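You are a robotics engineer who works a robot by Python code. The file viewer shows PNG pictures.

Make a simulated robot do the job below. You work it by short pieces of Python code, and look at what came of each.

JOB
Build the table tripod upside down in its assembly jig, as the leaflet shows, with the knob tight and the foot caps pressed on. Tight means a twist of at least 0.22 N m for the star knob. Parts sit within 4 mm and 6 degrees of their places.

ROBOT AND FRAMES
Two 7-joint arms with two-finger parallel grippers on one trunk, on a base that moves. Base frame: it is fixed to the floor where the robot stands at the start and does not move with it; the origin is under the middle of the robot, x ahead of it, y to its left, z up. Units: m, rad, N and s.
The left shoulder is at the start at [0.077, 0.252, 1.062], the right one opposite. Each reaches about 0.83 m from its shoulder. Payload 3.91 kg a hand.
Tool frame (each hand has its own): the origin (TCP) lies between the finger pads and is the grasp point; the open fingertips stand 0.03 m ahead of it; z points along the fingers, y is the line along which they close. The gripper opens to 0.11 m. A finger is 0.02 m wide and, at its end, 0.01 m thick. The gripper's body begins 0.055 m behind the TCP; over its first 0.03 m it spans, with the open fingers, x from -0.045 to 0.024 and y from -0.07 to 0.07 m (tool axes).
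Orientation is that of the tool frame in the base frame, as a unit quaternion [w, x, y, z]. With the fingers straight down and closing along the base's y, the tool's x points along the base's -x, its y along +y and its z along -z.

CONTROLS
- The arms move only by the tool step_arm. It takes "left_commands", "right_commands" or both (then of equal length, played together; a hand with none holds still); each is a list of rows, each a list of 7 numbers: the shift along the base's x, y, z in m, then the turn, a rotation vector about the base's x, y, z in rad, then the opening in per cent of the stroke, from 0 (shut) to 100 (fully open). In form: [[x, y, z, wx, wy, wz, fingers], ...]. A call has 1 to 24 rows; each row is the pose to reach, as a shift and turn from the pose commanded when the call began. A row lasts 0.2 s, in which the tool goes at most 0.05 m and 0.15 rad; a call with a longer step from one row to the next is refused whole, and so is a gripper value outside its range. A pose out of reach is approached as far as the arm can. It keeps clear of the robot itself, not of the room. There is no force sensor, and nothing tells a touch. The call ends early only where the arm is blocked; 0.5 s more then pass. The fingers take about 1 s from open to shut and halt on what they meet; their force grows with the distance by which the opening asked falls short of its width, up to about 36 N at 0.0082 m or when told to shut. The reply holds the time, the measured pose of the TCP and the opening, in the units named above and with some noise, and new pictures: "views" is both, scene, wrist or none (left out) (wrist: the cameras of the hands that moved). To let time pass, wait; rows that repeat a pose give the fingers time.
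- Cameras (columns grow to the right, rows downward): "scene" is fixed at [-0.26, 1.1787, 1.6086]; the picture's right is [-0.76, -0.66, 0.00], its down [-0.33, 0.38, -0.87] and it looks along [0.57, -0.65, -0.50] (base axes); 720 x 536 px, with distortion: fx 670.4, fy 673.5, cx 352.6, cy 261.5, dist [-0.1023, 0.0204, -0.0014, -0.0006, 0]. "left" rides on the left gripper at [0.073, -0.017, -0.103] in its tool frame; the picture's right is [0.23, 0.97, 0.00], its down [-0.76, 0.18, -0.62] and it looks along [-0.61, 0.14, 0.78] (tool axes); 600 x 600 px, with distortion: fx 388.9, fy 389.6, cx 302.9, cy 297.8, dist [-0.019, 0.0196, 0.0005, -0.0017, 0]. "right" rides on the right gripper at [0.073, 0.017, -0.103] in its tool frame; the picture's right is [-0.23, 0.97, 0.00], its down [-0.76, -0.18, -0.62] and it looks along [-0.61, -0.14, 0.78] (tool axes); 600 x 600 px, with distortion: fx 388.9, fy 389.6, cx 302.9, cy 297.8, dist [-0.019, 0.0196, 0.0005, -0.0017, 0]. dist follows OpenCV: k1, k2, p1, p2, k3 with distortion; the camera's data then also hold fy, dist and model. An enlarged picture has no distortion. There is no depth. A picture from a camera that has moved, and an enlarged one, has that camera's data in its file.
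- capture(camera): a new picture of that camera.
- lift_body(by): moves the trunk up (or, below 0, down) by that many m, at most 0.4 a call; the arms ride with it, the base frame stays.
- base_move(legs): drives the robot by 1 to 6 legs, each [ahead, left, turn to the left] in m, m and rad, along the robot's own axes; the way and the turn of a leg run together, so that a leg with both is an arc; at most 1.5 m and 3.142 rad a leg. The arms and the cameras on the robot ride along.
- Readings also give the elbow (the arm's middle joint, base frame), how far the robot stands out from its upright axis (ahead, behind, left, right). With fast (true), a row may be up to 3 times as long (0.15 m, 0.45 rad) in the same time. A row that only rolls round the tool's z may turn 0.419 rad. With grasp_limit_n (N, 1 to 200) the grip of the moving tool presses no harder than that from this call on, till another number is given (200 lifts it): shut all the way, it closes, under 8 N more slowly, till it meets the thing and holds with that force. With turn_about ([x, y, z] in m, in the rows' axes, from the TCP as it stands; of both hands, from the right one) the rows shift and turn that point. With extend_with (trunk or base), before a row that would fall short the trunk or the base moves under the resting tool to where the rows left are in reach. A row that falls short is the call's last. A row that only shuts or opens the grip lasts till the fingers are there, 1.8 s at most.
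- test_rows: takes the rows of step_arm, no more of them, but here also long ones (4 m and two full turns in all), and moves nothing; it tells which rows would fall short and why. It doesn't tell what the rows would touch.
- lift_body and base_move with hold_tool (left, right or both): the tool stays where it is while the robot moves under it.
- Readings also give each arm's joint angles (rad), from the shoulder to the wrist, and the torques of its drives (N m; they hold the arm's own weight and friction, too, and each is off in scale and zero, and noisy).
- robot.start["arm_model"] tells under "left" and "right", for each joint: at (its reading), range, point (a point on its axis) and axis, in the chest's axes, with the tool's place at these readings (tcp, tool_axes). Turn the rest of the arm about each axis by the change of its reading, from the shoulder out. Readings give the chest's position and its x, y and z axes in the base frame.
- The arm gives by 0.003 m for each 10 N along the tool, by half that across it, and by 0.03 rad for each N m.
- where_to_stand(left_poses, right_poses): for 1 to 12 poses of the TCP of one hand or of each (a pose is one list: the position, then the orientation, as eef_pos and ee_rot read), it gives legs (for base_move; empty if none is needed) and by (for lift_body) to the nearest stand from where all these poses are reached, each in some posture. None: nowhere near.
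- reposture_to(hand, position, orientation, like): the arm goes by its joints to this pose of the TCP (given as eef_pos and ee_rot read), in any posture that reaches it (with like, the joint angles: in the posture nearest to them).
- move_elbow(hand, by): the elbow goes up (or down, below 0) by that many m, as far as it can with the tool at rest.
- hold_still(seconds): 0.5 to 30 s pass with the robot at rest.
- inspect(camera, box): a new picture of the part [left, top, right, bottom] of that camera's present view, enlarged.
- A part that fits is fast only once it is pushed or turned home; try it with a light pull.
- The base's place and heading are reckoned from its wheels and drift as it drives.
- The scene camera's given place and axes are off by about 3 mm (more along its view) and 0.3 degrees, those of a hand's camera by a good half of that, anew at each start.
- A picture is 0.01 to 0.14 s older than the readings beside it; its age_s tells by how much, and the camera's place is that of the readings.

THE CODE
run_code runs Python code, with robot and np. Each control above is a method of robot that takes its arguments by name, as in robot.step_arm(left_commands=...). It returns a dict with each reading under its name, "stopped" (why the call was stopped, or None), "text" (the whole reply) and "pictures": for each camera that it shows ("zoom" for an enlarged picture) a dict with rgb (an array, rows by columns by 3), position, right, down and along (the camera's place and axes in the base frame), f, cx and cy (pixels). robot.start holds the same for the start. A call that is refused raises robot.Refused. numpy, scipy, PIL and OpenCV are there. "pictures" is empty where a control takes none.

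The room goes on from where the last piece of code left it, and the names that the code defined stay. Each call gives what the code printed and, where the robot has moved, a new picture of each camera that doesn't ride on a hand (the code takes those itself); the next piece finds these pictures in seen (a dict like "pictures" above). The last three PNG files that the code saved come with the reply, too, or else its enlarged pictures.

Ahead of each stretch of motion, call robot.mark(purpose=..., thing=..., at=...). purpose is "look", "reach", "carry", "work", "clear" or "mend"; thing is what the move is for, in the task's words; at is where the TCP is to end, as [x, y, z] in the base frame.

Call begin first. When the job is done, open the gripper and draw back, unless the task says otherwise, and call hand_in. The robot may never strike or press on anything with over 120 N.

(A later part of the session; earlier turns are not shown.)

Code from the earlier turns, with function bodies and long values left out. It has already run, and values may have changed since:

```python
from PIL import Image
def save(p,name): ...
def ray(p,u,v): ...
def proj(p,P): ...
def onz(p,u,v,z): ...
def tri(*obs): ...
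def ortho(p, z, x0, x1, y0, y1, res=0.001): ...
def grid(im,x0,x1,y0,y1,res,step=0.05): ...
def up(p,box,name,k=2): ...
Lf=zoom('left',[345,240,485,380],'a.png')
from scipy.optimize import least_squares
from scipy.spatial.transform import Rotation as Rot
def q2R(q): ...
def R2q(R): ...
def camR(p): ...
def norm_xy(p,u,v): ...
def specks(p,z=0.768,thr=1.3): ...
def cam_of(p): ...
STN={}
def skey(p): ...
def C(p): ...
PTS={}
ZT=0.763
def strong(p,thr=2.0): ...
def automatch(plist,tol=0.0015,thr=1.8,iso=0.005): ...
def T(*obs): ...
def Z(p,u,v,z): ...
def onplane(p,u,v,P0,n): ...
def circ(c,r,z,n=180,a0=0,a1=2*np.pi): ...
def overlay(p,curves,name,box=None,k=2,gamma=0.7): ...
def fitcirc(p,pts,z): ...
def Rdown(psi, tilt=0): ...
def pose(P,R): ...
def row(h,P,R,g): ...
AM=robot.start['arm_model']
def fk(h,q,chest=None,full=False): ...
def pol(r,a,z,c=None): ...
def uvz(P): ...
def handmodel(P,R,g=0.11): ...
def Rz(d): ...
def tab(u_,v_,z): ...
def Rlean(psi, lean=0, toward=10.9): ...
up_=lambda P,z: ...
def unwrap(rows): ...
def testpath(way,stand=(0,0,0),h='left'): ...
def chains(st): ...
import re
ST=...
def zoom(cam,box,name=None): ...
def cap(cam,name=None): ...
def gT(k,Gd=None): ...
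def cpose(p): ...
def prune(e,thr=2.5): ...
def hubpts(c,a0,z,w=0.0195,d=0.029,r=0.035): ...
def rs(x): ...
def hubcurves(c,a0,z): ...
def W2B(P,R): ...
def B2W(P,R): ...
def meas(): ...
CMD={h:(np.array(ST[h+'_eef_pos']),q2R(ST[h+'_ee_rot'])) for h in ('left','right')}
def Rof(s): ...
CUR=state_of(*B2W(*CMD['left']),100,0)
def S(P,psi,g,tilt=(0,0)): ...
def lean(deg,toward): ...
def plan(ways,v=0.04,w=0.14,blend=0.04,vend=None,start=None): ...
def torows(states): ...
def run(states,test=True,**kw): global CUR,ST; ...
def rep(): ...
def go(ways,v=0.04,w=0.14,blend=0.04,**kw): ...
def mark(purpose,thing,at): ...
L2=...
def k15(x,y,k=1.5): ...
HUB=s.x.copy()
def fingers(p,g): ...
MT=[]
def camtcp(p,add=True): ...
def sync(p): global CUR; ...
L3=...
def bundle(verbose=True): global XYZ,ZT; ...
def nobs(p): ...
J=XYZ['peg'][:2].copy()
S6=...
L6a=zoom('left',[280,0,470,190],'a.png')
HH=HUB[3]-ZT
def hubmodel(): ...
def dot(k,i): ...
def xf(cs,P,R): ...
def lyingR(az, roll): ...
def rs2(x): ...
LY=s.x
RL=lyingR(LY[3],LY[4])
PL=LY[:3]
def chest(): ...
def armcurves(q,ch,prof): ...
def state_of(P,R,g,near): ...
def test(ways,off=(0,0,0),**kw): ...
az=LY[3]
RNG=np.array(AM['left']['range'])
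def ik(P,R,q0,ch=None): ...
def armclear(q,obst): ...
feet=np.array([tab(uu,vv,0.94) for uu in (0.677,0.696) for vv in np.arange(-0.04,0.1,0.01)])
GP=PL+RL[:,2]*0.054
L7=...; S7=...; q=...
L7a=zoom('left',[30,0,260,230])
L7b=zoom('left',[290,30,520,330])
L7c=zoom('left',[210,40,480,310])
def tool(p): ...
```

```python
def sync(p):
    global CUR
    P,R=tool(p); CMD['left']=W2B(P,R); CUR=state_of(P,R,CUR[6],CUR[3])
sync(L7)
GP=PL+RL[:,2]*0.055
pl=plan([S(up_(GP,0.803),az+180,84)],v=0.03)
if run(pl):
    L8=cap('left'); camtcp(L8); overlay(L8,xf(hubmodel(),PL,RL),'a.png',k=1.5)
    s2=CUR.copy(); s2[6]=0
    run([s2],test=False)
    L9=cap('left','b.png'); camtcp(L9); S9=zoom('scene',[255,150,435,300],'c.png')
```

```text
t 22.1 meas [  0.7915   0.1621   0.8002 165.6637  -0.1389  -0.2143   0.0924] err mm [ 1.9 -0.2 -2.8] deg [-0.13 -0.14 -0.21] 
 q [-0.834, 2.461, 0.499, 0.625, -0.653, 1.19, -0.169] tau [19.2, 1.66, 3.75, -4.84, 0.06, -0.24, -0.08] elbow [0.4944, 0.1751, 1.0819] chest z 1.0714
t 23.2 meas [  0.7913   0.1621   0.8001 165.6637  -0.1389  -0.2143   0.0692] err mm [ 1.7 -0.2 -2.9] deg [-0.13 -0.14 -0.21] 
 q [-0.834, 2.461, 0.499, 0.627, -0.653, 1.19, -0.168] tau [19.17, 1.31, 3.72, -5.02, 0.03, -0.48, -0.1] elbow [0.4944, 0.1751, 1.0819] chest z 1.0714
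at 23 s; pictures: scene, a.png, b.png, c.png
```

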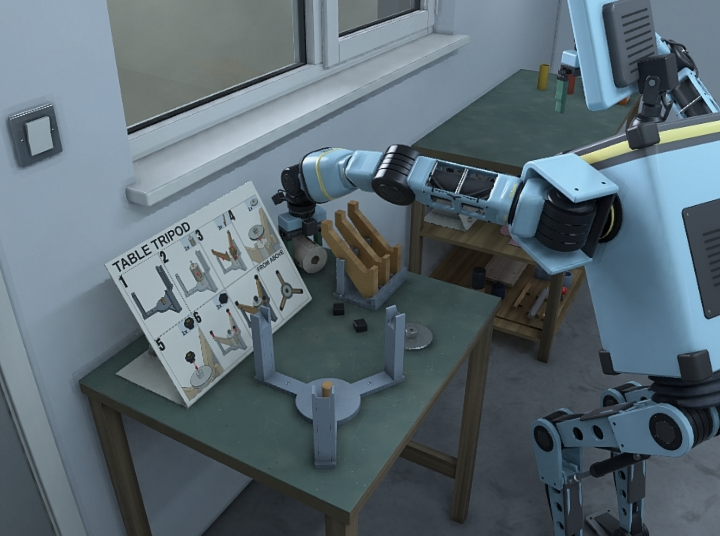

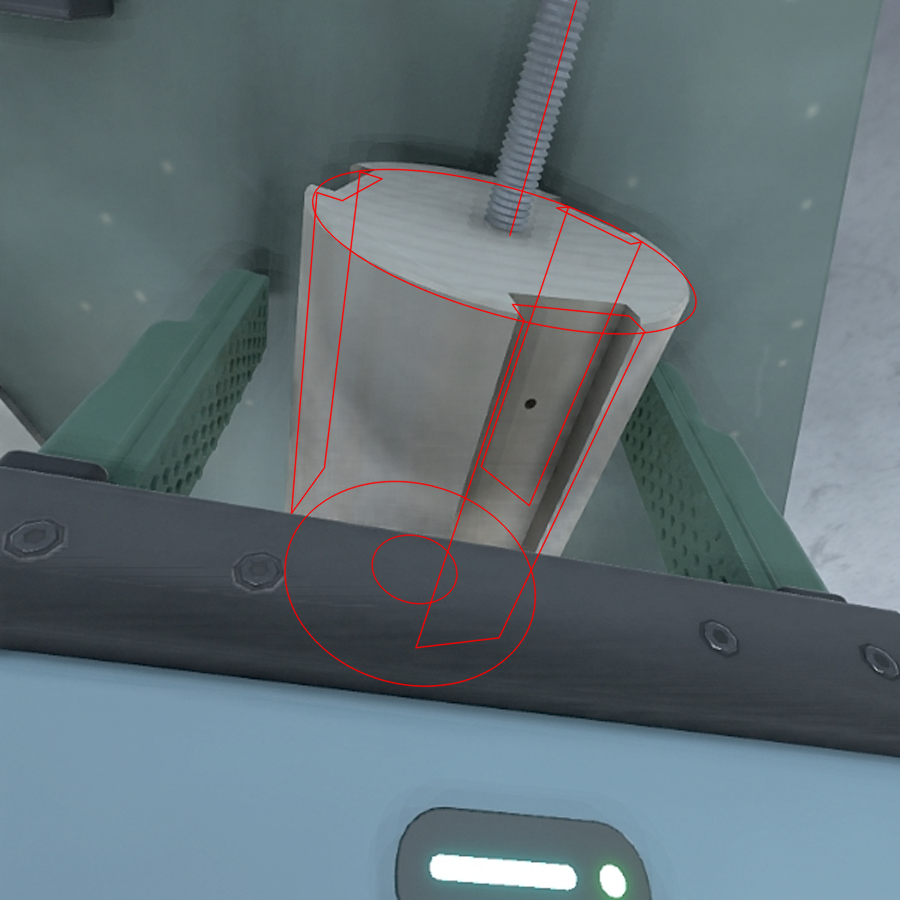

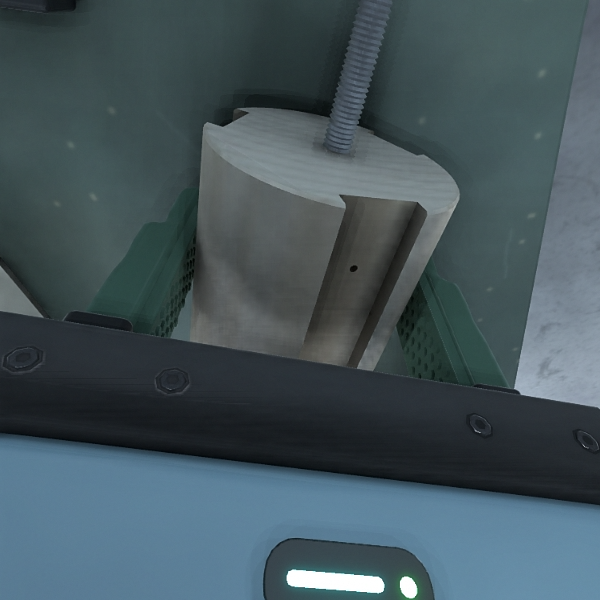

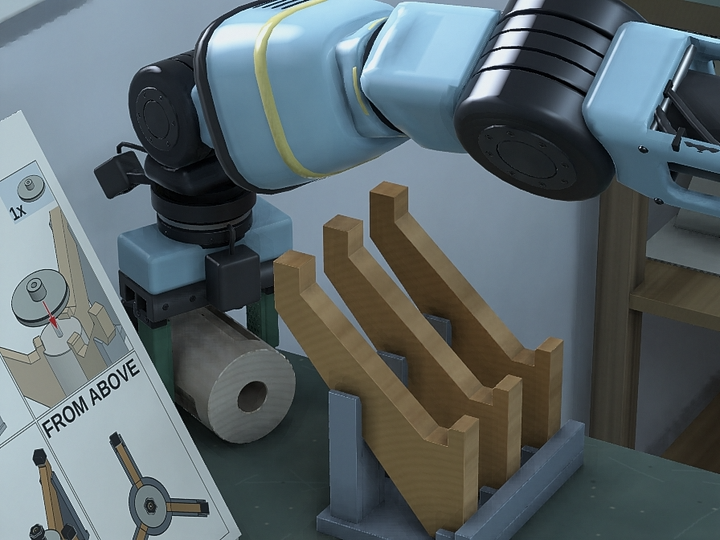

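```python
L9a=zoom('left',[180,60,480,360])
mark('mend','hub',[0.78,0.165,0.86])
if go([S([0.787,0.163,0.825],az+180,0),S([0.781,0.165,0.86],az+180,0)],v=0.02):
    L10=cap('left','a.png'); camtcp(L10); L10a=zoom('left',[180,60,480,360]); S10=zoom('scene',[255,150,435,300],'c.png')
    Image.fromarray(np.hstack([L9a['rgb'],L10a['rgb']])).save('b.png')
```

```text
t 24.6 meas [  0.7817   0.1657   0.8582 165.6637  -0.1389  -0.2143   0.0692] err mm [ 0.7  0.7 -1.8] deg [-0.13 -0.14 -0.21] 
 q [-0.641, 2.419, 0.436, 0.78, -0.702, 1.227, -0.112] tau [19.24, 3.97, 4.89, -5.5, 0.04, -0.1, -0.07] elbow [0.4803, 0.1882, 1.1268] chest z 1.0714
at 25 s; pictures: scene, a.png, c.png, b.png
```

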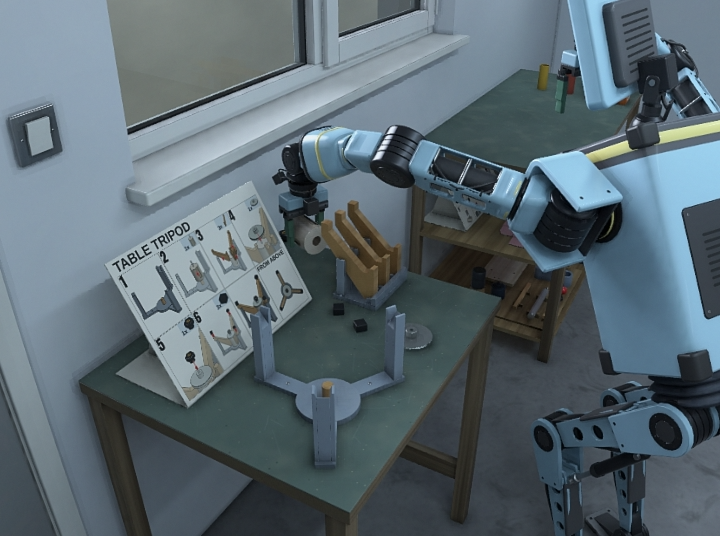

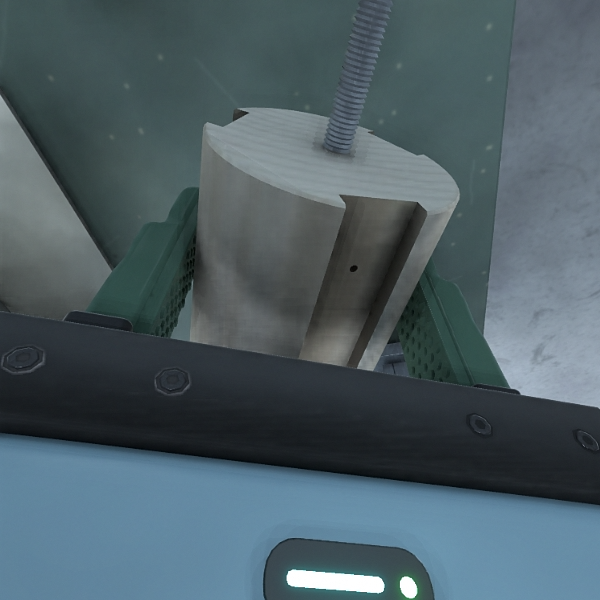

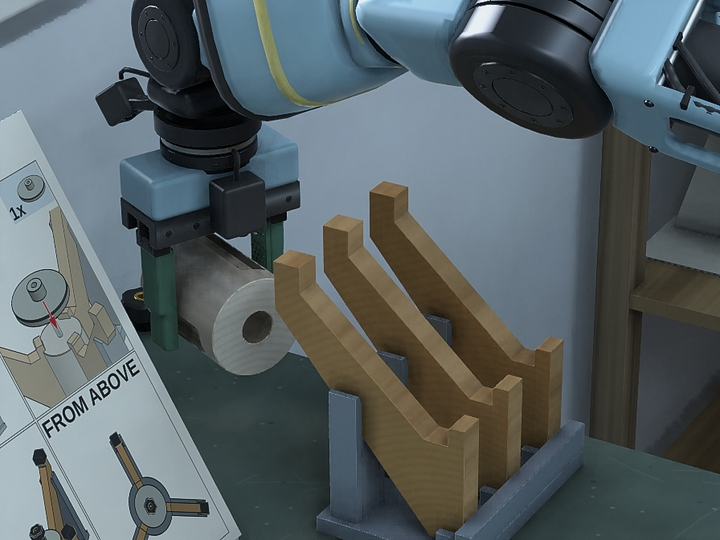

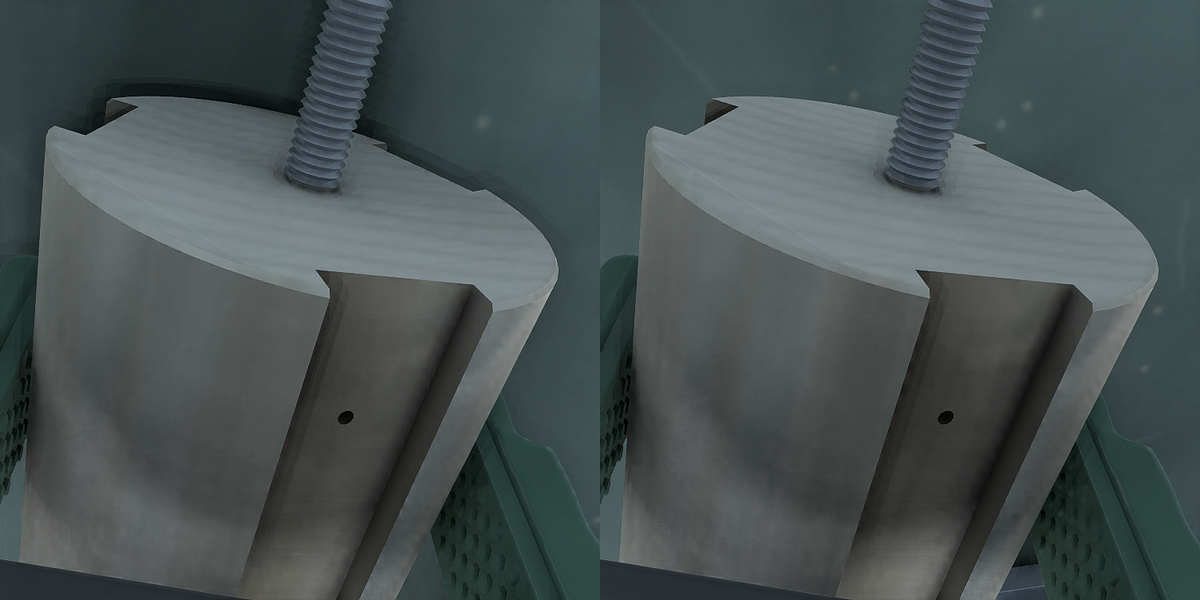

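```python
d=11
ways=[S([0.775,0.168,0.93],az+180,0),S([0.765,0.172,1.025],az+180,0),S([0.60,0.30,1.04],176,0,lean(25,-4)),S([*(J+[0.03,-0.025]),1.03],188,0,lean(78,8)),S([*J,0.96],d+180,0,lean(90,d))]
pl=plan(ways,v=0.03,w=0.11,blend=[0.03,0.03,0.06,0.05]); print(len(pl))
posts=np.array([pol(r,a,z) for a in (11,131,251) for r in (0.132,0.157) for z in (0.8,0.85,0.9,0.925)])
q=ST['left_joint angles']
for s_ in list(pl)+list(plan([S([*J,0.828],d+180,0,lean(90,d))],start=pl[-1])):
    q,e=ik(s_[:3],Rof(s_),q)
    print(s_[:3].round(3),q.round(2),round(e,4),round(armclear(q,np.vstack([feet,posts]))[0],3),armclear(q,feet)[1].round(2))
```

```text
25
[0.78  0.166 0.876] [-0.59  2.41  0.43  0.8  -0.71  1.26 -0.1 ] 0.0 0.088 [0.48 0.19 1.14]
[0.777 0.167 0.905] [-0.53  2.41  0.41  0.81 -0.72  1.3  -0.1 ] 0.0 0.113 [0.48 0.19 1.15]
[0.774 0.168 0.935] [-0.47  2.41  0.4   0.81 -0.73  1.36 -0.1 ] 0.0 0.138 [0.47 0.19 1.17]
[0.771 0.169 0.964] [-0.42  2.42  0.4   0.8  -0.73  1.41 -0.1 ] 0.0 0.163 [0.46 0.19 1.18]
[0.768 0.171 0.993] [-0.37  2.43  0.4   0.78 -0.73  1.47 -0.11] 0.0 0.187 [0.46 0.19 1.19]
[0.759 0.177 1.019] [-0.28  2.41  0.37  0.84 -0.76  1.48 -0.08] 0.0 0.21 [0.45 0.21 1.21]
[0.737 0.194 1.028] [-0.1   2.33  0.3   1.06 -0.84  1.4   0.01] 0.0 0.218 [0.42 0.24 1.23]
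[0.713 0.212 1.03 ] [ 0.08  2.24  0.22  1.25 -0.93  1.32  0.1 ] 0.0 0.22 [0.39 0.28 1.23]
[0.69  0.23  1.032] [ 0.27  2.16  0.12  1.41 -1.03  1.28  0.18] 0.0 0.225 [0.35 0.31 1.23]
[0.667 0.248 1.034] [ 0.49  2.09 -0.01  1.54 -1.13  1.25  0.25] 0.0 0.232 [0.32 0.34 1.22]
[0.644 0.266 1.036] [ 0.75  2.05 -0.19  1.66 -1.21  1.24  0.3 ] 0.0 0.234 [0.29 0.36 1.21]
[0.621 0.284 1.038] [ 1.    2.06 -0.41  1.77 -1.26  1.19  0.32] 0.0 0.238 [0.25 0.38 1.21]
[0.599 0.304 1.038] [ 1.19  2.13 -0.61  1.86 -1.28  1.09  0.33] 0.0 0.234 [0.22 0.39 1.21]
[0.577 0.323 1.038] [ 1.34  2.22 -0.78  1.96 -1.31  0.97  0.33] 0.0 0.221 [0.17 0.39 1.21]
[0.556 0.344 1.038] [ 1.45  2.31 -0.92  2.04 -1.36  0.84  0.33] 0.0 0.207 [0.14 0.39 1.21]
[0.536 0.363 1.036] [ 1.55  2.4  -1.05  2.1  -1.43  0.72  0.33] 0.0 0.191 [0.1  0.39 1.2 ]
[0.516 0.383 1.035] [ 1.65  2.48 -1.16  2.15 -1.49  0.6   0.32] 0.0 0.179 [0.06 0.38 1.19]
[0.496 0.403 1.034] [ 1.74  2.56 -1.27  2.18 -1.53  0.5   0.28] 0.0 0.168 [0.03 0.37 1.17]
[0.477 0.422 1.033] [ 2.05  2.57 -1.36  2.19 -1.62  0.6   0.19] 0.0117 0.15 [0.01 0.38 1.09]
[0.457 0.442 1.032] [ 2.47  2.57 -1.4   2.18 -1.69  0.82  0.03] 0.0289 0.129 [0.02 0.38 0.98]
[0.437 0.461 1.027] [ 2.97  2.57 -1.39  2.16 -1.78  1.16 -0.18] 0.038 0.109 [0.09 0.35 0.87]
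[0.42  0.478 1.014] [ 2.97  2.57 -1.4   2.15 -1.7   1.03 -0.3 ] 0.0935 0.107 [0.09 0.35 0.87]
[0.406 0.49  0.991] [ 2.97  2.57 -1.45  2.17 -1.61  0.89 -0.45] 0.1593 0.096 [0.09 0.35 0.87]
[0.397 0.497 0.97 ] [ 2.97  2.57 -1.49  2.2  -1.5   0.78 -0.61] 0.2154 0.085 [0.09 0.35 0.87]
[0.393 0.501 0.96 ] [ 2.97  2.57 -1.52  2.21 -1.42  0.73 -0.72] 0.2446 0.08 [0.09 0.35 0.87]
[0.393 0.501 0.942] [ 2.97  2.57 -1.56  2.23 -1.36  0.69 -0.82] 0.2738 0.071 [0.09 0.35 0.87]
[0.393 0.501 0.908] [ 2.72  2.57 -1.78  2.19 -0.92  0.43 -1.24] 0.2866 0.031 [0.05 0.36 0.91]
[0.393 0.501 0.875] [ 2.55  2.57 -1.97  2.05 -0.2   0.31 -1.92] 0.2262 -0.007 [0.03 0.37 0.94]
[0.393 0.501 0.841] [ 2.35  2.57 -2.18  1.89  0.78  0.46 -2.78] 0.1228 0.046 [0.02 0.38 0.99]
[0.393 0.501 0.828] [ 2.16  2.57 -2.33  1.82  1.19  0.71 -3.  ] 0.0183 0.111 [0.   0.38 1.03]
at 25 s; pictures: none, as the robot has not moved
```

```python
legpts=np.array([tab(0.561+uu,vv,z) for vv in (0.0955,0.0775,0.028,-0.03) for uu,z in [(0,0.858),(0.028,0.845),(0.06,0.873),(0.09,0.9),(0.116,0.94),(0.134,0.94)]])
def sim(pl,obst,every=1):
    q=ST['left_joint angles']
    for i,s_ in enumerate(pl):
        q,e=ik(s_[:3],Rof(s_),q)
        if i%every==0 or i==len(pl)-1:
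            c,el=armclear(q,obst); print(s_[:3].round(3),q.round(2),round(e,4),round(c,3),el.round(2))
for d in (131,115):
    ways=[S([0.775,0.168,0.93],az+180,0),S([0.765,0.172,1.025],az+180,0),S([0.62,0.30,1.04],180+40,0,lean(20,40)),S([0.45,0.47,1.02],180+d-25,0,lean(70,d-25)),S([*J,0.96],d+180,0,lean(90,d)),S([*J,0.828],d+180,0,lean(90,d))]
    pl=plan(ways,v=0.03,w=0.13,blend=[0.03,0.03,0.06,0.05,0.01]); print(len(pl),test(ways))
    sim(pl,np.vstack([legpts,posts]),2)
```

```text
37 every row is in reach
[0.78  0.166 0.876] [-0.59  2.41  0.42  0.8  -0.71  1.26 -0.1 ] 0.0 0.089 [0.48 0.19 1.14]
[0.774 0.168 0.936] [-0.47  2.41  0.4   0.81 -0.73  1.36 -0.1 ] 0.0 0.139 [0.47 0.19 1.17]
[0.768 0.171 0.995] [-0.37  2.43  0.4   0.78 -0.73  1.47 -0.11] 0.0 0.189 [0.46 0.19 1.19]
[0.74  0.194 1.028] [-0.14  2.37  0.29  1.01 -0.82  1.43  0.13] 0.0 0.219 [0.43 0.23 1.23]
[0.703 0.227 1.031] [ 0.13  2.3   0.11  1.3  -0.94  1.32  0.46] 0.0 0.225 [0.38 0.27 1.25]
[0.665 0.26  1.035] [ 0.38  2.28 -0.09  1.52 -1.06  1.23  0.76] 0.0 0.232 [0.33 0.3  1.27]
[0.629 0.293 1.038] [ 0.59  2.31 -0.3   1.68 -1.14  1.17  1.03] 0.0 0.238 [0.29 0.31 1.28]
[0.596 0.324 1.037] [ 0.65  2.4  -0.43  1.77 -1.19  1.15  1.25] 0.0 0.239 [0.27 0.3  1.3 ]
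[0.569 0.351 1.034] [ 0.61  2.48 -0.51  1.82 -1.24  1.16  1.44] 0.0 0.23 [0.27 0.28 1.32]
[0.542 0.378 1.031] [ 0.56  2.56 -0.6   1.88 -1.3   1.16  1.65] 0.0 0.217 [0.27 0.26 1.33]
[0.514 0.406 1.028] [ 0.54  2.57 -0.65  1.93 -1.44  1.23  1.9 ] 0.0 0.201 [0.28 0.26 1.33]
[0.487 0.433 1.024] [ 0.5   2.57 -0.72  1.98 -1.57  1.29  2.15] 0.0 0.186 [0.28 0.26 1.33]
[0.46  0.459 1.02 ] [ 0.44  2.56 -0.8   2.01 -1.68  1.34  2.4 ] 0.0 0.173 [0.3  0.25 1.32]
[0.437 0.477 1.006] [ 0.33  2.52 -0.83  1.98 -1.68  1.41  2.56] 0.0 0.156 [0.33 0.26 1.31]
[0.419 0.487 0.987] [ 0.22  2.44 -0.83  1.91 -1.62  1.51  2.63] 0.0 0.14 [0.36 0.26 1.28]
[0.401 0.496 0.969] [ 0.08  2.36 -0.81  1.83 -1.57  1.61  2.7 ] 0.0 0.122 [0.38 0.27 1.25]
[0.393 0.501 0.923] [-0.07  2.24 -0.72  1.74 -1.57  1.66  2.79] 0.0 0.096 [0.4  0.29 1.2 ]
[0.393 0.501 0.864] [-0.25  2.1  -0.54  1.65 -1.61  1.7   2.86] 0.0 0.082 [0.41 0.31 1.15]
[0.393 0.501 0.828] [-0.4   2.02 -0.38  1.57 -1.64  1.73  2.88] 0.0 0.077 [0.41 0.32 1.11]
35 every row is in reach
[0.78  0.166 0.876] [-0.59  2.41  0.42  0.8  -0.71  1.26 -0.1 ] 0.0 0.089 [0.48 0.19 1.14]
[0.774 0.168 0.936] [-0.47  2.41  0.4   0.81 -0.73  1.36 -0.1 ] 0.0 0.139 [0.47 0.19 1.17]
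[0.768 0.171 0.995] [-0.37  2.43  0.4   0.78 -0.73  1.47 -0.11] 0.0 0.189 [0.46 0.19 1.19]
[0.74  0.194 1.028] [-0.14  2.37  0.29  1.01 -0.82  1.43  0.13] 0.0 0.219 [0.43 0.23 1.23]
[0.703 0.227 1.031] [ 0.13  2.3   0.11  1.3  -0.94  1.32  0.45] 0.0 0.225 [0.38 0.27 1.25]
[0.665 0.26  1.035] [ 0.38  2.28 -0.09  1.52 -1.06  1.23  0.76] 0.0 0.232 [0.33 0.3  1.27]
[0.628 0.294 1.038] [ 0.6   2.31 -0.3   1.69 -1.15  1.16  1.03] 0.0 0.238 [0.29 0.31 1.28]
[0.592 0.328 1.037] [ 0.68  2.42 -0.47  1.82 -1.25  1.1   1.28] 0.0 0.238 [0.26 0.3  1.3 ]
[0.559 0.361 1.033] [ 0.66  2.52 -0.58  1.93 -1.37  1.07  1.52] 0.0 0.23 [0.25 0.28 1.32]
[0.527 0.393 1.029] [ 0.66  2.57 -0.67  2.03 -1.56  1.1   1.8 ] 0.0 0.219 [0.25 0.27 1.33]
[0.494 0.426 1.025] [ 0.66  2.57 -0.76  2.12 -1.78  1.18  2.09] 0.0 0.21 [0.24 0.28 1.33]
[0.462 0.457 1.02 ] [ 0.62  2.56 -0.87  2.18 -1.97  1.27  2.39] 0.0 0.173 [0.25 0.28 1.33]
[0.437 0.477 1.006] [ 0.53  2.5  -0.91  2.17 -2.02  1.39  2.57] 0.0 0.14 [0.28 0.28 1.31]
[0.419 0.487 0.987] [ 0.42  2.42 -0.9   2.11 -1.97  1.52  2.68] 0.0 0.118 [0.31 0.29 1.29]
[0.401 0.496 0.968] [ 0.31  2.32 -0.88  2.04 -1.93  1.65  2.78] 0.0 0.097 [0.34 0.3  1.26]
[0.393 0.501 0.923] [ 0.18  2.17 -0.82  1.95 -1.94  1.75  2.88] 0.0 0.062 [0.36 0.32 1.21]
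[0.393 0.501 0.864] [ 0.05  1.99 -0.69  1.86 -2.01  1.82  2.93] 0.0 0.043 [0.37 0.35 1.15]
[0.393 0.501 0.828] [-0.04  1.86 -0.57  1.78 -2.08  1.88  2.92] 0.0 0.033 [0.36 0.36 1.11]
at 25 s; pictures: scene
```

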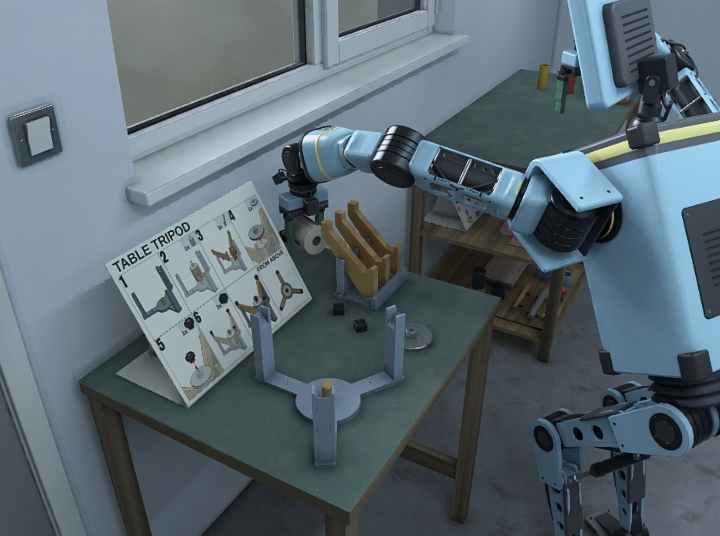

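```python
d=131
ways=[S([0.775,0.168,0.93],az+180,0),S([0.765,0.172,1.025],az+180,0),S([0.62,0.30,1.04],180+40,0,lean(20,40)),S([0.45,0.47,1.02],180+d-25,0,lean(70,d-25)),S([*J,0.96],d+180,0,lean(90,d)),S([*J,0.893],d+180,0,lean(90,d))]
pl=plan(ways,v=0.03,w=0.12,blend=[0.03,0.03,0.06,0.05,0.015]); print(len(pl))
mark('mend','hub',[*J,0.828])
if run(pl[:13]):
    if ST['left_gripper_width']>0.06 and run(pl[13:]):
        L11=cap('left','a.png'); camtcp(L11); L11a=zoom('left',[180,60,480,360],'b.png'); S11=zoom('scene',[265,310,385,430],'c.png')
```

```text
37
t 28.1 meas [  0.6388   0.2834   1.0357 212.6123  11.7034 -13.158    0.0692] err mm [-0.  -0.2 -2.1] deg [-0.37  0.19 -0.27] 
 q [0.557, 2.251, -0.215, 1.653, -1.176, 1.208, 0.983] tau [8.52, 14.8, 8.37, -5.21, -0.17, -0.27, -0.17] elbow [0.2987, 0.321, 1.2671] chest z 1.073
t 33.9 meas [  0.3934   0.5019   0.8949 311.0109  67.9825  59.3187   0.0692] err mm [0.4 1.3 1.9] deg [0.01 0.06 0.27] 
 q [-0.075, 2.105, -0.634, 1.696, -1.656, 1.765, 2.824] tau [6.14, 13.42, 2.09, -3.16, -0.39, 1.21, -0.14] elbow [0.3861, 0.3227, 1.1726] chest z 1.0732
at 34 s; pictures: scene, a.png, b.png, c.png
```

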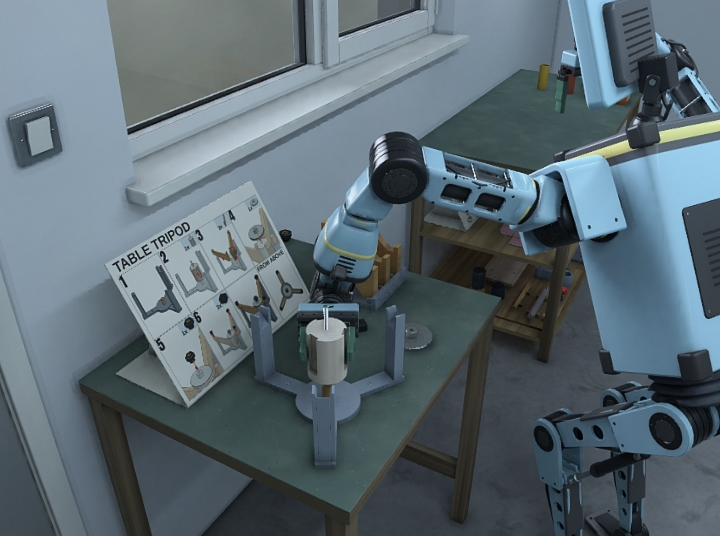

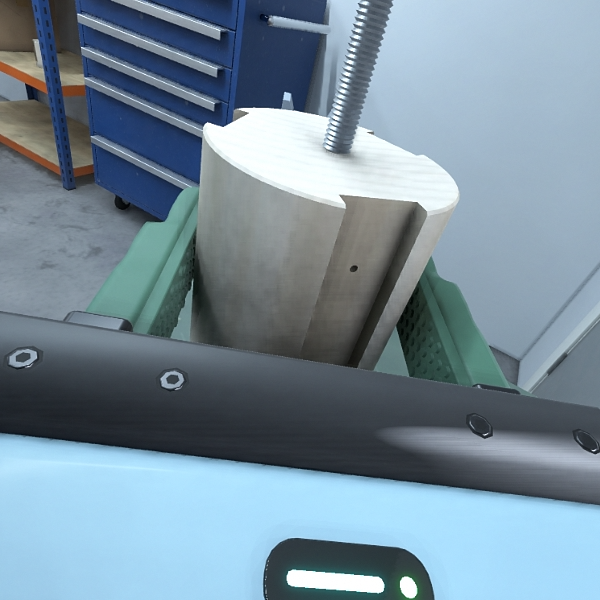

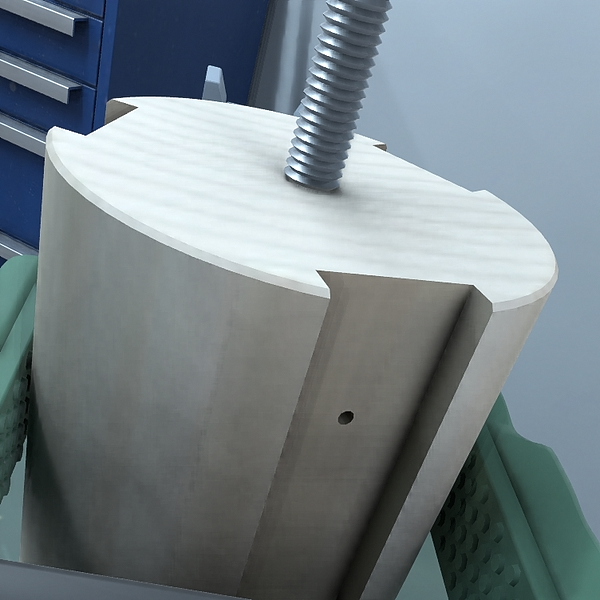

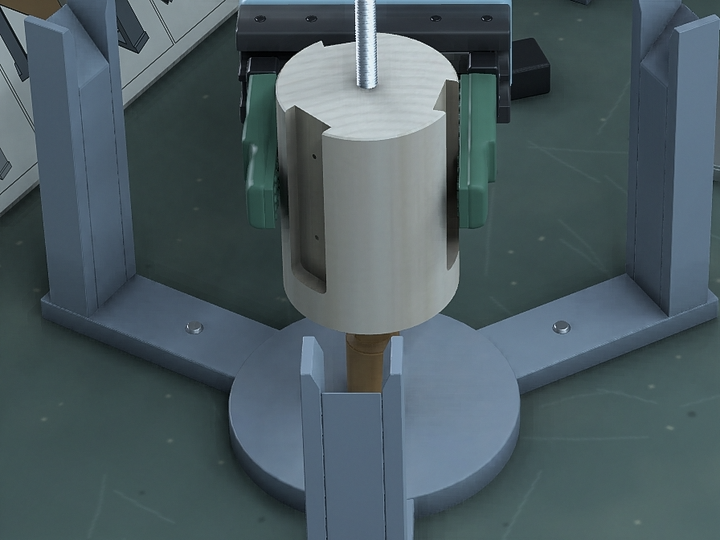

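```python
up(S11,[240,0,500,400],'a.png',3); up(L11a,[20,60,580,440],'b.png',2)
```

```text
at 34 s; pictures: a.png, b.png
```

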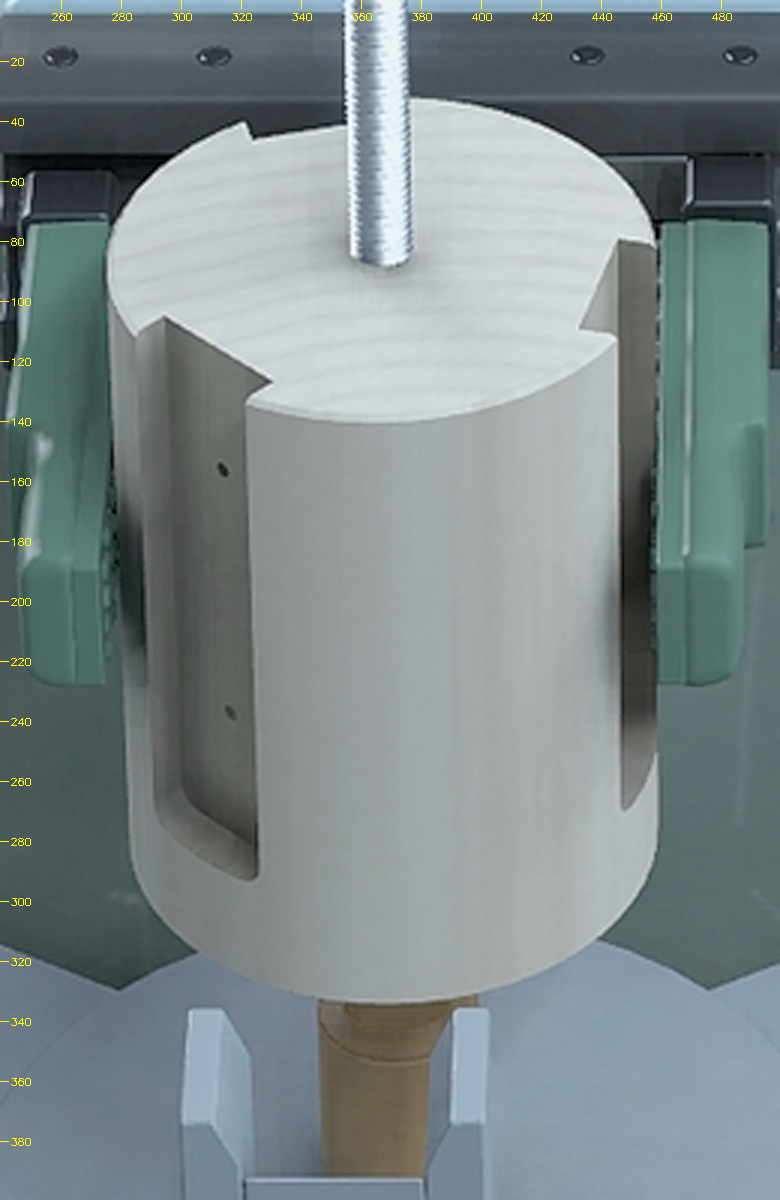

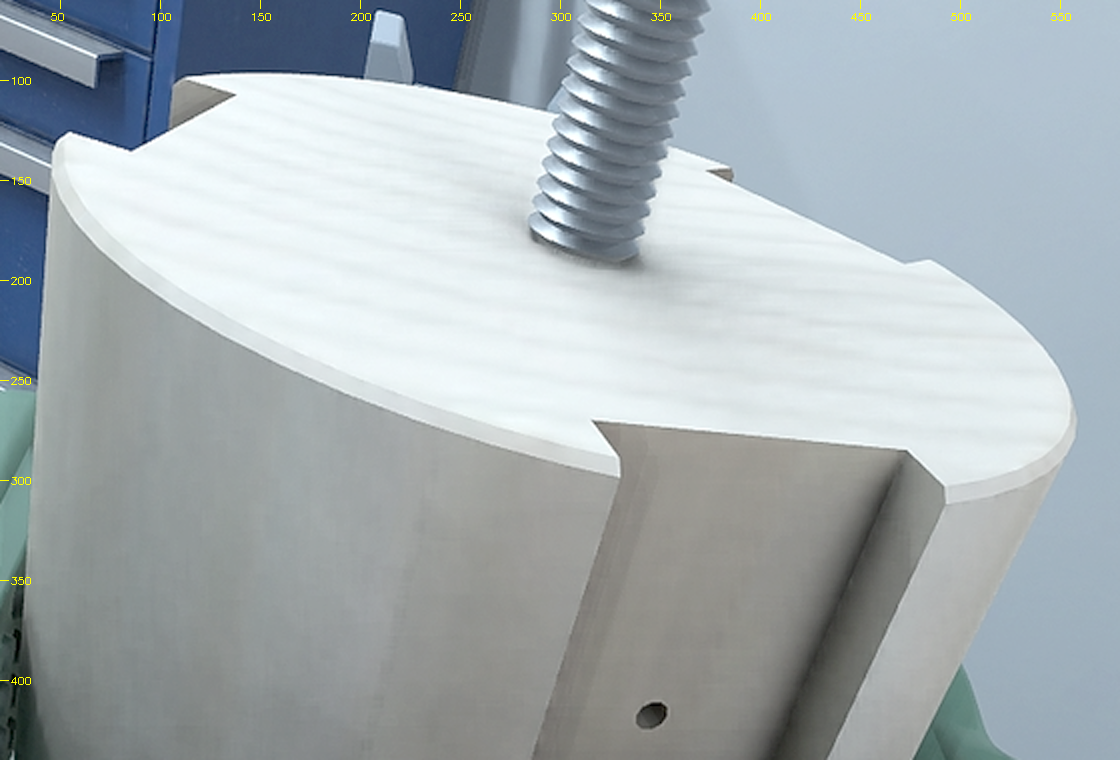

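```python
hp0=hubpts([0,0],0,HH,*HUB[4:])
def posefit(P0,R0,obs,curveobs=(),free_st=(),sig_st=(0.001,0.0015),prior=None):
    # obs: (pic,model point,u,v,sigma_px); curveobs: (pic,model curve,u,v,sigma_px)
    keys=[skey(p) for p in free_st]; old={k:STN.get(k,np.zeros(6)).copy() for k in keys}
    def f(x):
        for i,k in enumerate(keys): STN[k]=old[k]+x[6+6*i:12+6*i]
        R=Rot.from_rotvec(x[3:6]).as_matrix()@R0; P=P0+x[:3]; cc={}
        def cp(p):
            if id(p) not in cc: cc[id(p)]=C(p)
            return cc[id(p)]
        r=[(proj(cp(p),R@m+P)[0]-[a,b])/s for p,m,a,b,s in obs]
        for p,cv,a,b,s in curveobs:
            uv=proj(cp(p),cv@R.T+P); A=uv[:-1];D=uv[1:]-A; t=np.clip(((np.array([a,b])-A)*D).sum(1)/(D*D).sum(1),0,1); dd=np.array([a,b])-A-t[:,None]*D; i=np.argmin((dd**2).sum(1))
            r.append([(D[i,0]*dd[i,1]-D[i,1]*dd[i,0])/np.linalg.norm(D[i])/s])
        for i in range(len(keys)): r.append(x[6+6*i:12+6*i]/np.repeat(sig_st,3))
        if prior is not None: r.append(x[:6]/np.array(prior))
        return np.concatenate(r)
    s=least_squares(f,np.zeros(6+6*len(keys)),x_scale=0.001,loss='soft_l1'); f(s.x)
    sd=np.sqrt(np.diag(np.linalg.inv(s.jac.T@s.jac)))
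    print('res',np.round(s.fun,1)); print('sd mm',(sd[:3]*1000).round(2),'deg',np.degrees(sd[3:6]).round(2))
    return P0+s.x[:3],Rot.from_rotvec(s.x[3:6]).as_matrix()@R0
def ypr(R): return np.degrees([np.arctan2(R[1,0],R[0,0]),R[0,2],R[1,2]]).round(2)
oL=[(L11a,hp0[0,-1,'i'],316,270,1.5),(L11a,hp0[0,1,'i'],473,285,1.5),(L11a,hp0[1,-1,'i'],472,191.5,1.5),(L11a,hp0[1,1,'i'],373.5,145,1.5),(L11a,hp0[2,-1,'i'],137,107,1.5),(L11a,hp0[2,1,'i'],85,135,1.5),(L11a,dot(0,1),345.5,417,2)]
oS=[(S11,hp0[1,-1,'i'],294,105,.7),(S11,hp0[1,1,'i'],330.5,127,.7),(S11,hp0[2,-1,'i'],432.5,109,.7),(S11,hp0[2,1,'i'],445.5,79.5,.7),(S11,hp0[0,1,'i'],323.5,45.7,.7),(S11,dot(1,1),313.7,156,.7),(S11,dot(1,0),316,237,.7)]
cS=[(S11,circ([0,0],0.0347,0.0005),a,b,0.8) for a,b in [(286,295),(300,314),(330,329),(370,333.5),(410,327.5),(440,311),(455,291)]]
Ph,Rh=posefit(np.array([*J,0.84]),Rz(326),oL+oS,cS,[L11a])
print('bottom',Ph,'rel peg mm',(Ph[:2]-J)*1000,'yaw,tiltx,tilty',ypr(Rh),STN[skey(L11a)])
Pt,Rt=tool(L11); print(state_of(Pt,Rt,0,311),'in hand',Rt.T@(Ph-Pt),Rt.T@Rh)
overlay(S11,xf(hubmodel(),Ph,Rh)+[circ(J,0.0108,0.805),circ(J,0.06,ZT+0.012)],'a.png',[220,0,540,520],2.2); overlay(L11a,xf(hubmodel(),Ph,Rh),'b.png',k=1.5)
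```

```text
res [-0.1  0.7 -0.2  0.4  0.  -0.2 -0.7 -0.4  0.5 -0.3 -0.1  0.2  1.1 -2.3
  0.2  0.2 -0.2 -0.2 -0.3  0.8 -0.3  0.5  0.3  1.6 -0.3 -2.   0.2  0.
  0.5  1.4  0.6 -0.7  0.3  0.3  0.3  0.8 -0.4  0.7  0.3  0.1 -0.1]
sd mm [0.6  0.63 0.67] deg [0.17 0.16 0.19]
bottom [0.3886 0.506  0.8409] rel peg mm [-4.3749  5.4179] yaw,tiltx,tilty [-32.67  -0.1   -0.29] [ 0.0008 -0.0004  0.0007  0.0004  0.0001 -0.0002]
[  0.3919   0.5025   0.8951 310.8006  68.1802  59.1073   0.    ] in hand [-0.0542 -0.0001  0.0046] [[ 0.0033  0.0061  1.    ]
 [ 0.2824  0.9593 -0.0068]
 [-0.9593  0.2824  0.0015]]
at 34 s; pictures: a.png, b.png
```

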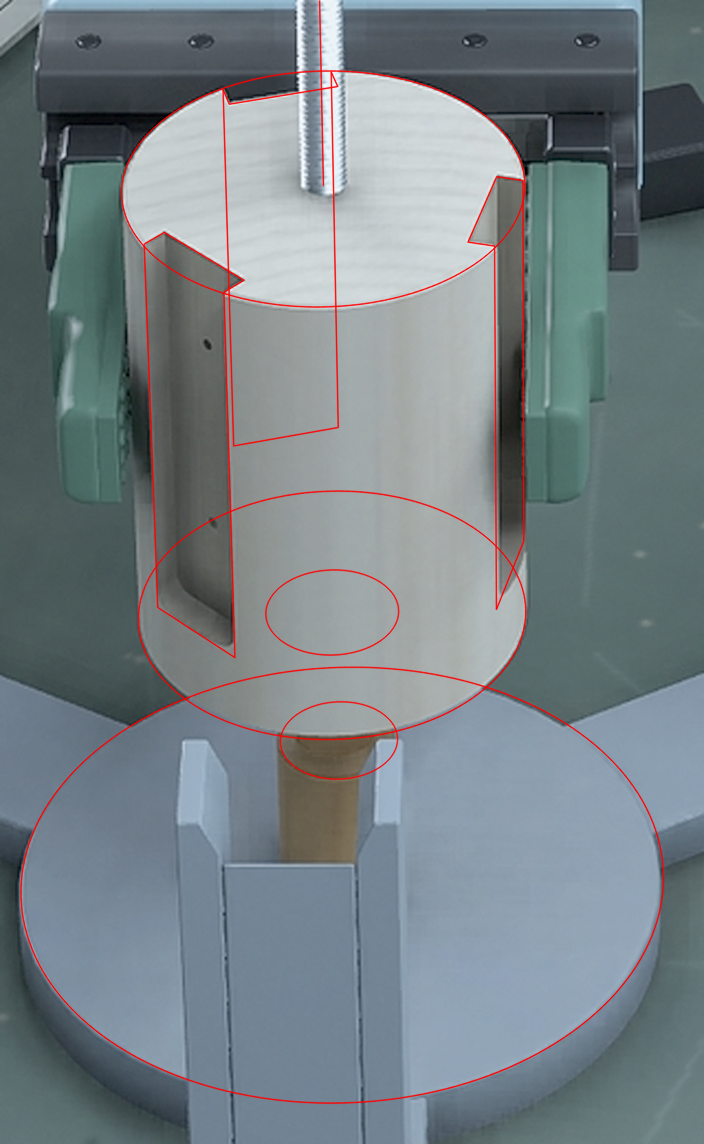

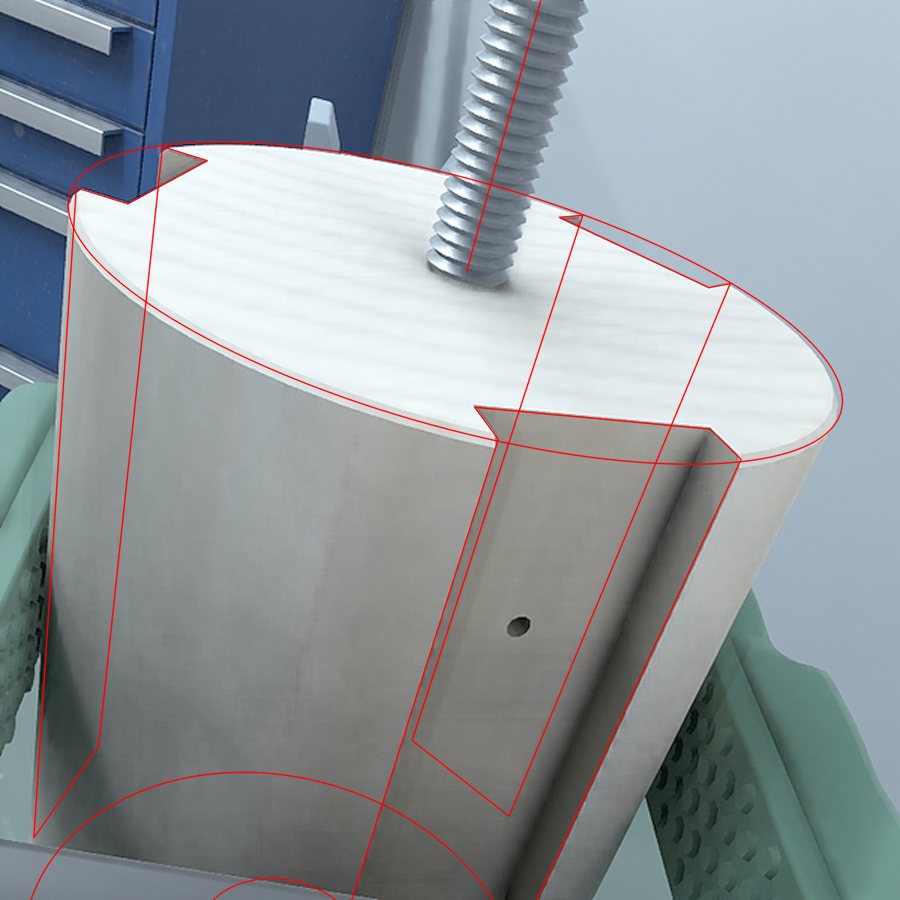

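```python
def shift(dP,dpsi=0,g=None,base=None):
    s=(CUR if base is None else base).copy(); s[:3]+=dP; s[3]+=dpsi
    if g is not None: s[6]=g
    return s
INH=(Rt.T@(Ph-Pt),Rt.T@Rh); camH=cpose(L11a); INC=(camH[1].T@(Ph-camH[0]),camH[1].T@Rh)
dP=np.array([*(J-Ph[:2]),0.812-Ph[2]])
if go([shift(dP*[1,1,0.6]),shift(dP)],v=0.012,blend=0.005):
    L12=cap('left'); camtcp(L12); L12a=zoom('left',[180,60,480,360]); S12=zoom('scene',[265,310,385,430])
    o,R=cpose(L12a); Ph2,Rh2=o+R@INC[0],R@INC[1]; print('by camera pose',Ph2,(Ph2[:2]-J)*1000,ypr(Rh2))
    overlay(S12,xf(hubmodel(),np.array([*J,0.812]),Rh)+[circ(J,0.0108,0.805)],'a.png',[220,40,540,460],2.7)
    Image.fromarray(np.hstack([L11a['rgb'],L12a['rgb']])).save('b.png')
```

```text
t 35.0 meas [  0.3984   0.4939   0.8621 310.8629  68.2363  59.0771   0.0692] err mm [ 1.1 -1.3 -2. ] deg [-0.14  0.31  0.03] 
 q [-0.244, 2.08, -0.503, 1.641, -1.627, 1.745, 2.855] tau [7.41, 11.94, 1.34, -2.78, -0.4, 1.1, -0.06] elbow [0.4004, 0.3173, 1.145] chest z 1.0712
by camera pose [0.3948 0.4987 0.8083] [ 1.852  -1.8997] [-32.59  -0.15  -0.29]
at 35 s; pictures: scene, a.png, b.png
```

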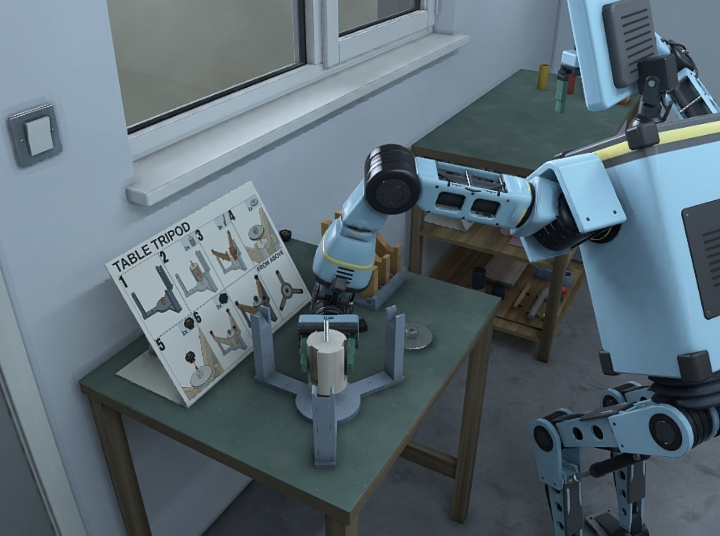

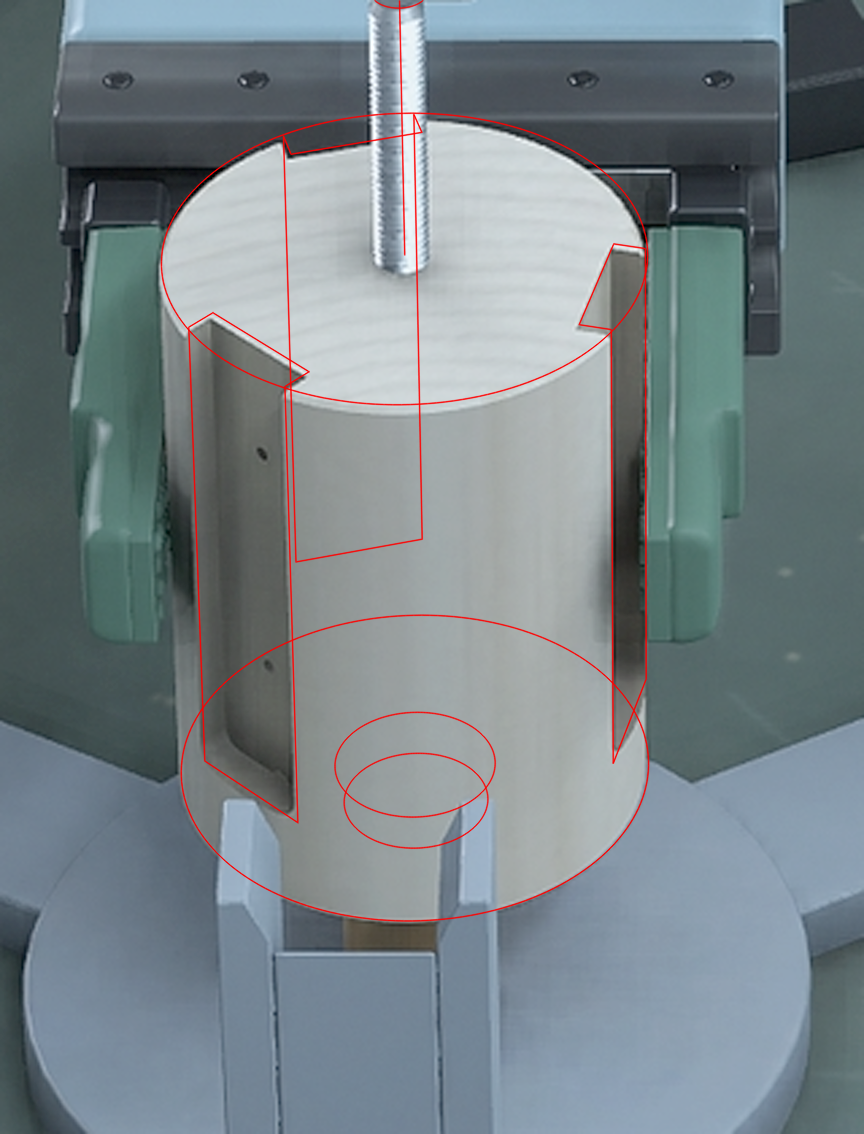

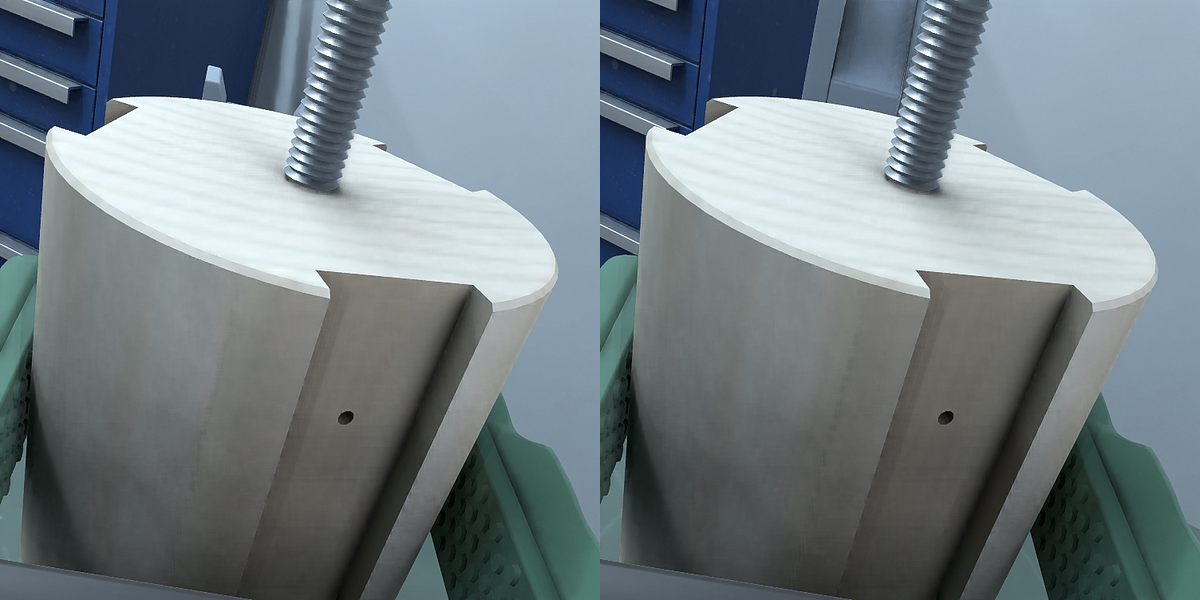

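```python
L12b=zoom('left',[260,10,380,130],'a.png'); up(S12,[270,310,430,420],'b.png',5); up(Lf,[210,400,420,600],'c.png',4)
```

```text
at 35 s; pictures: a.png, b.png, c.png
```

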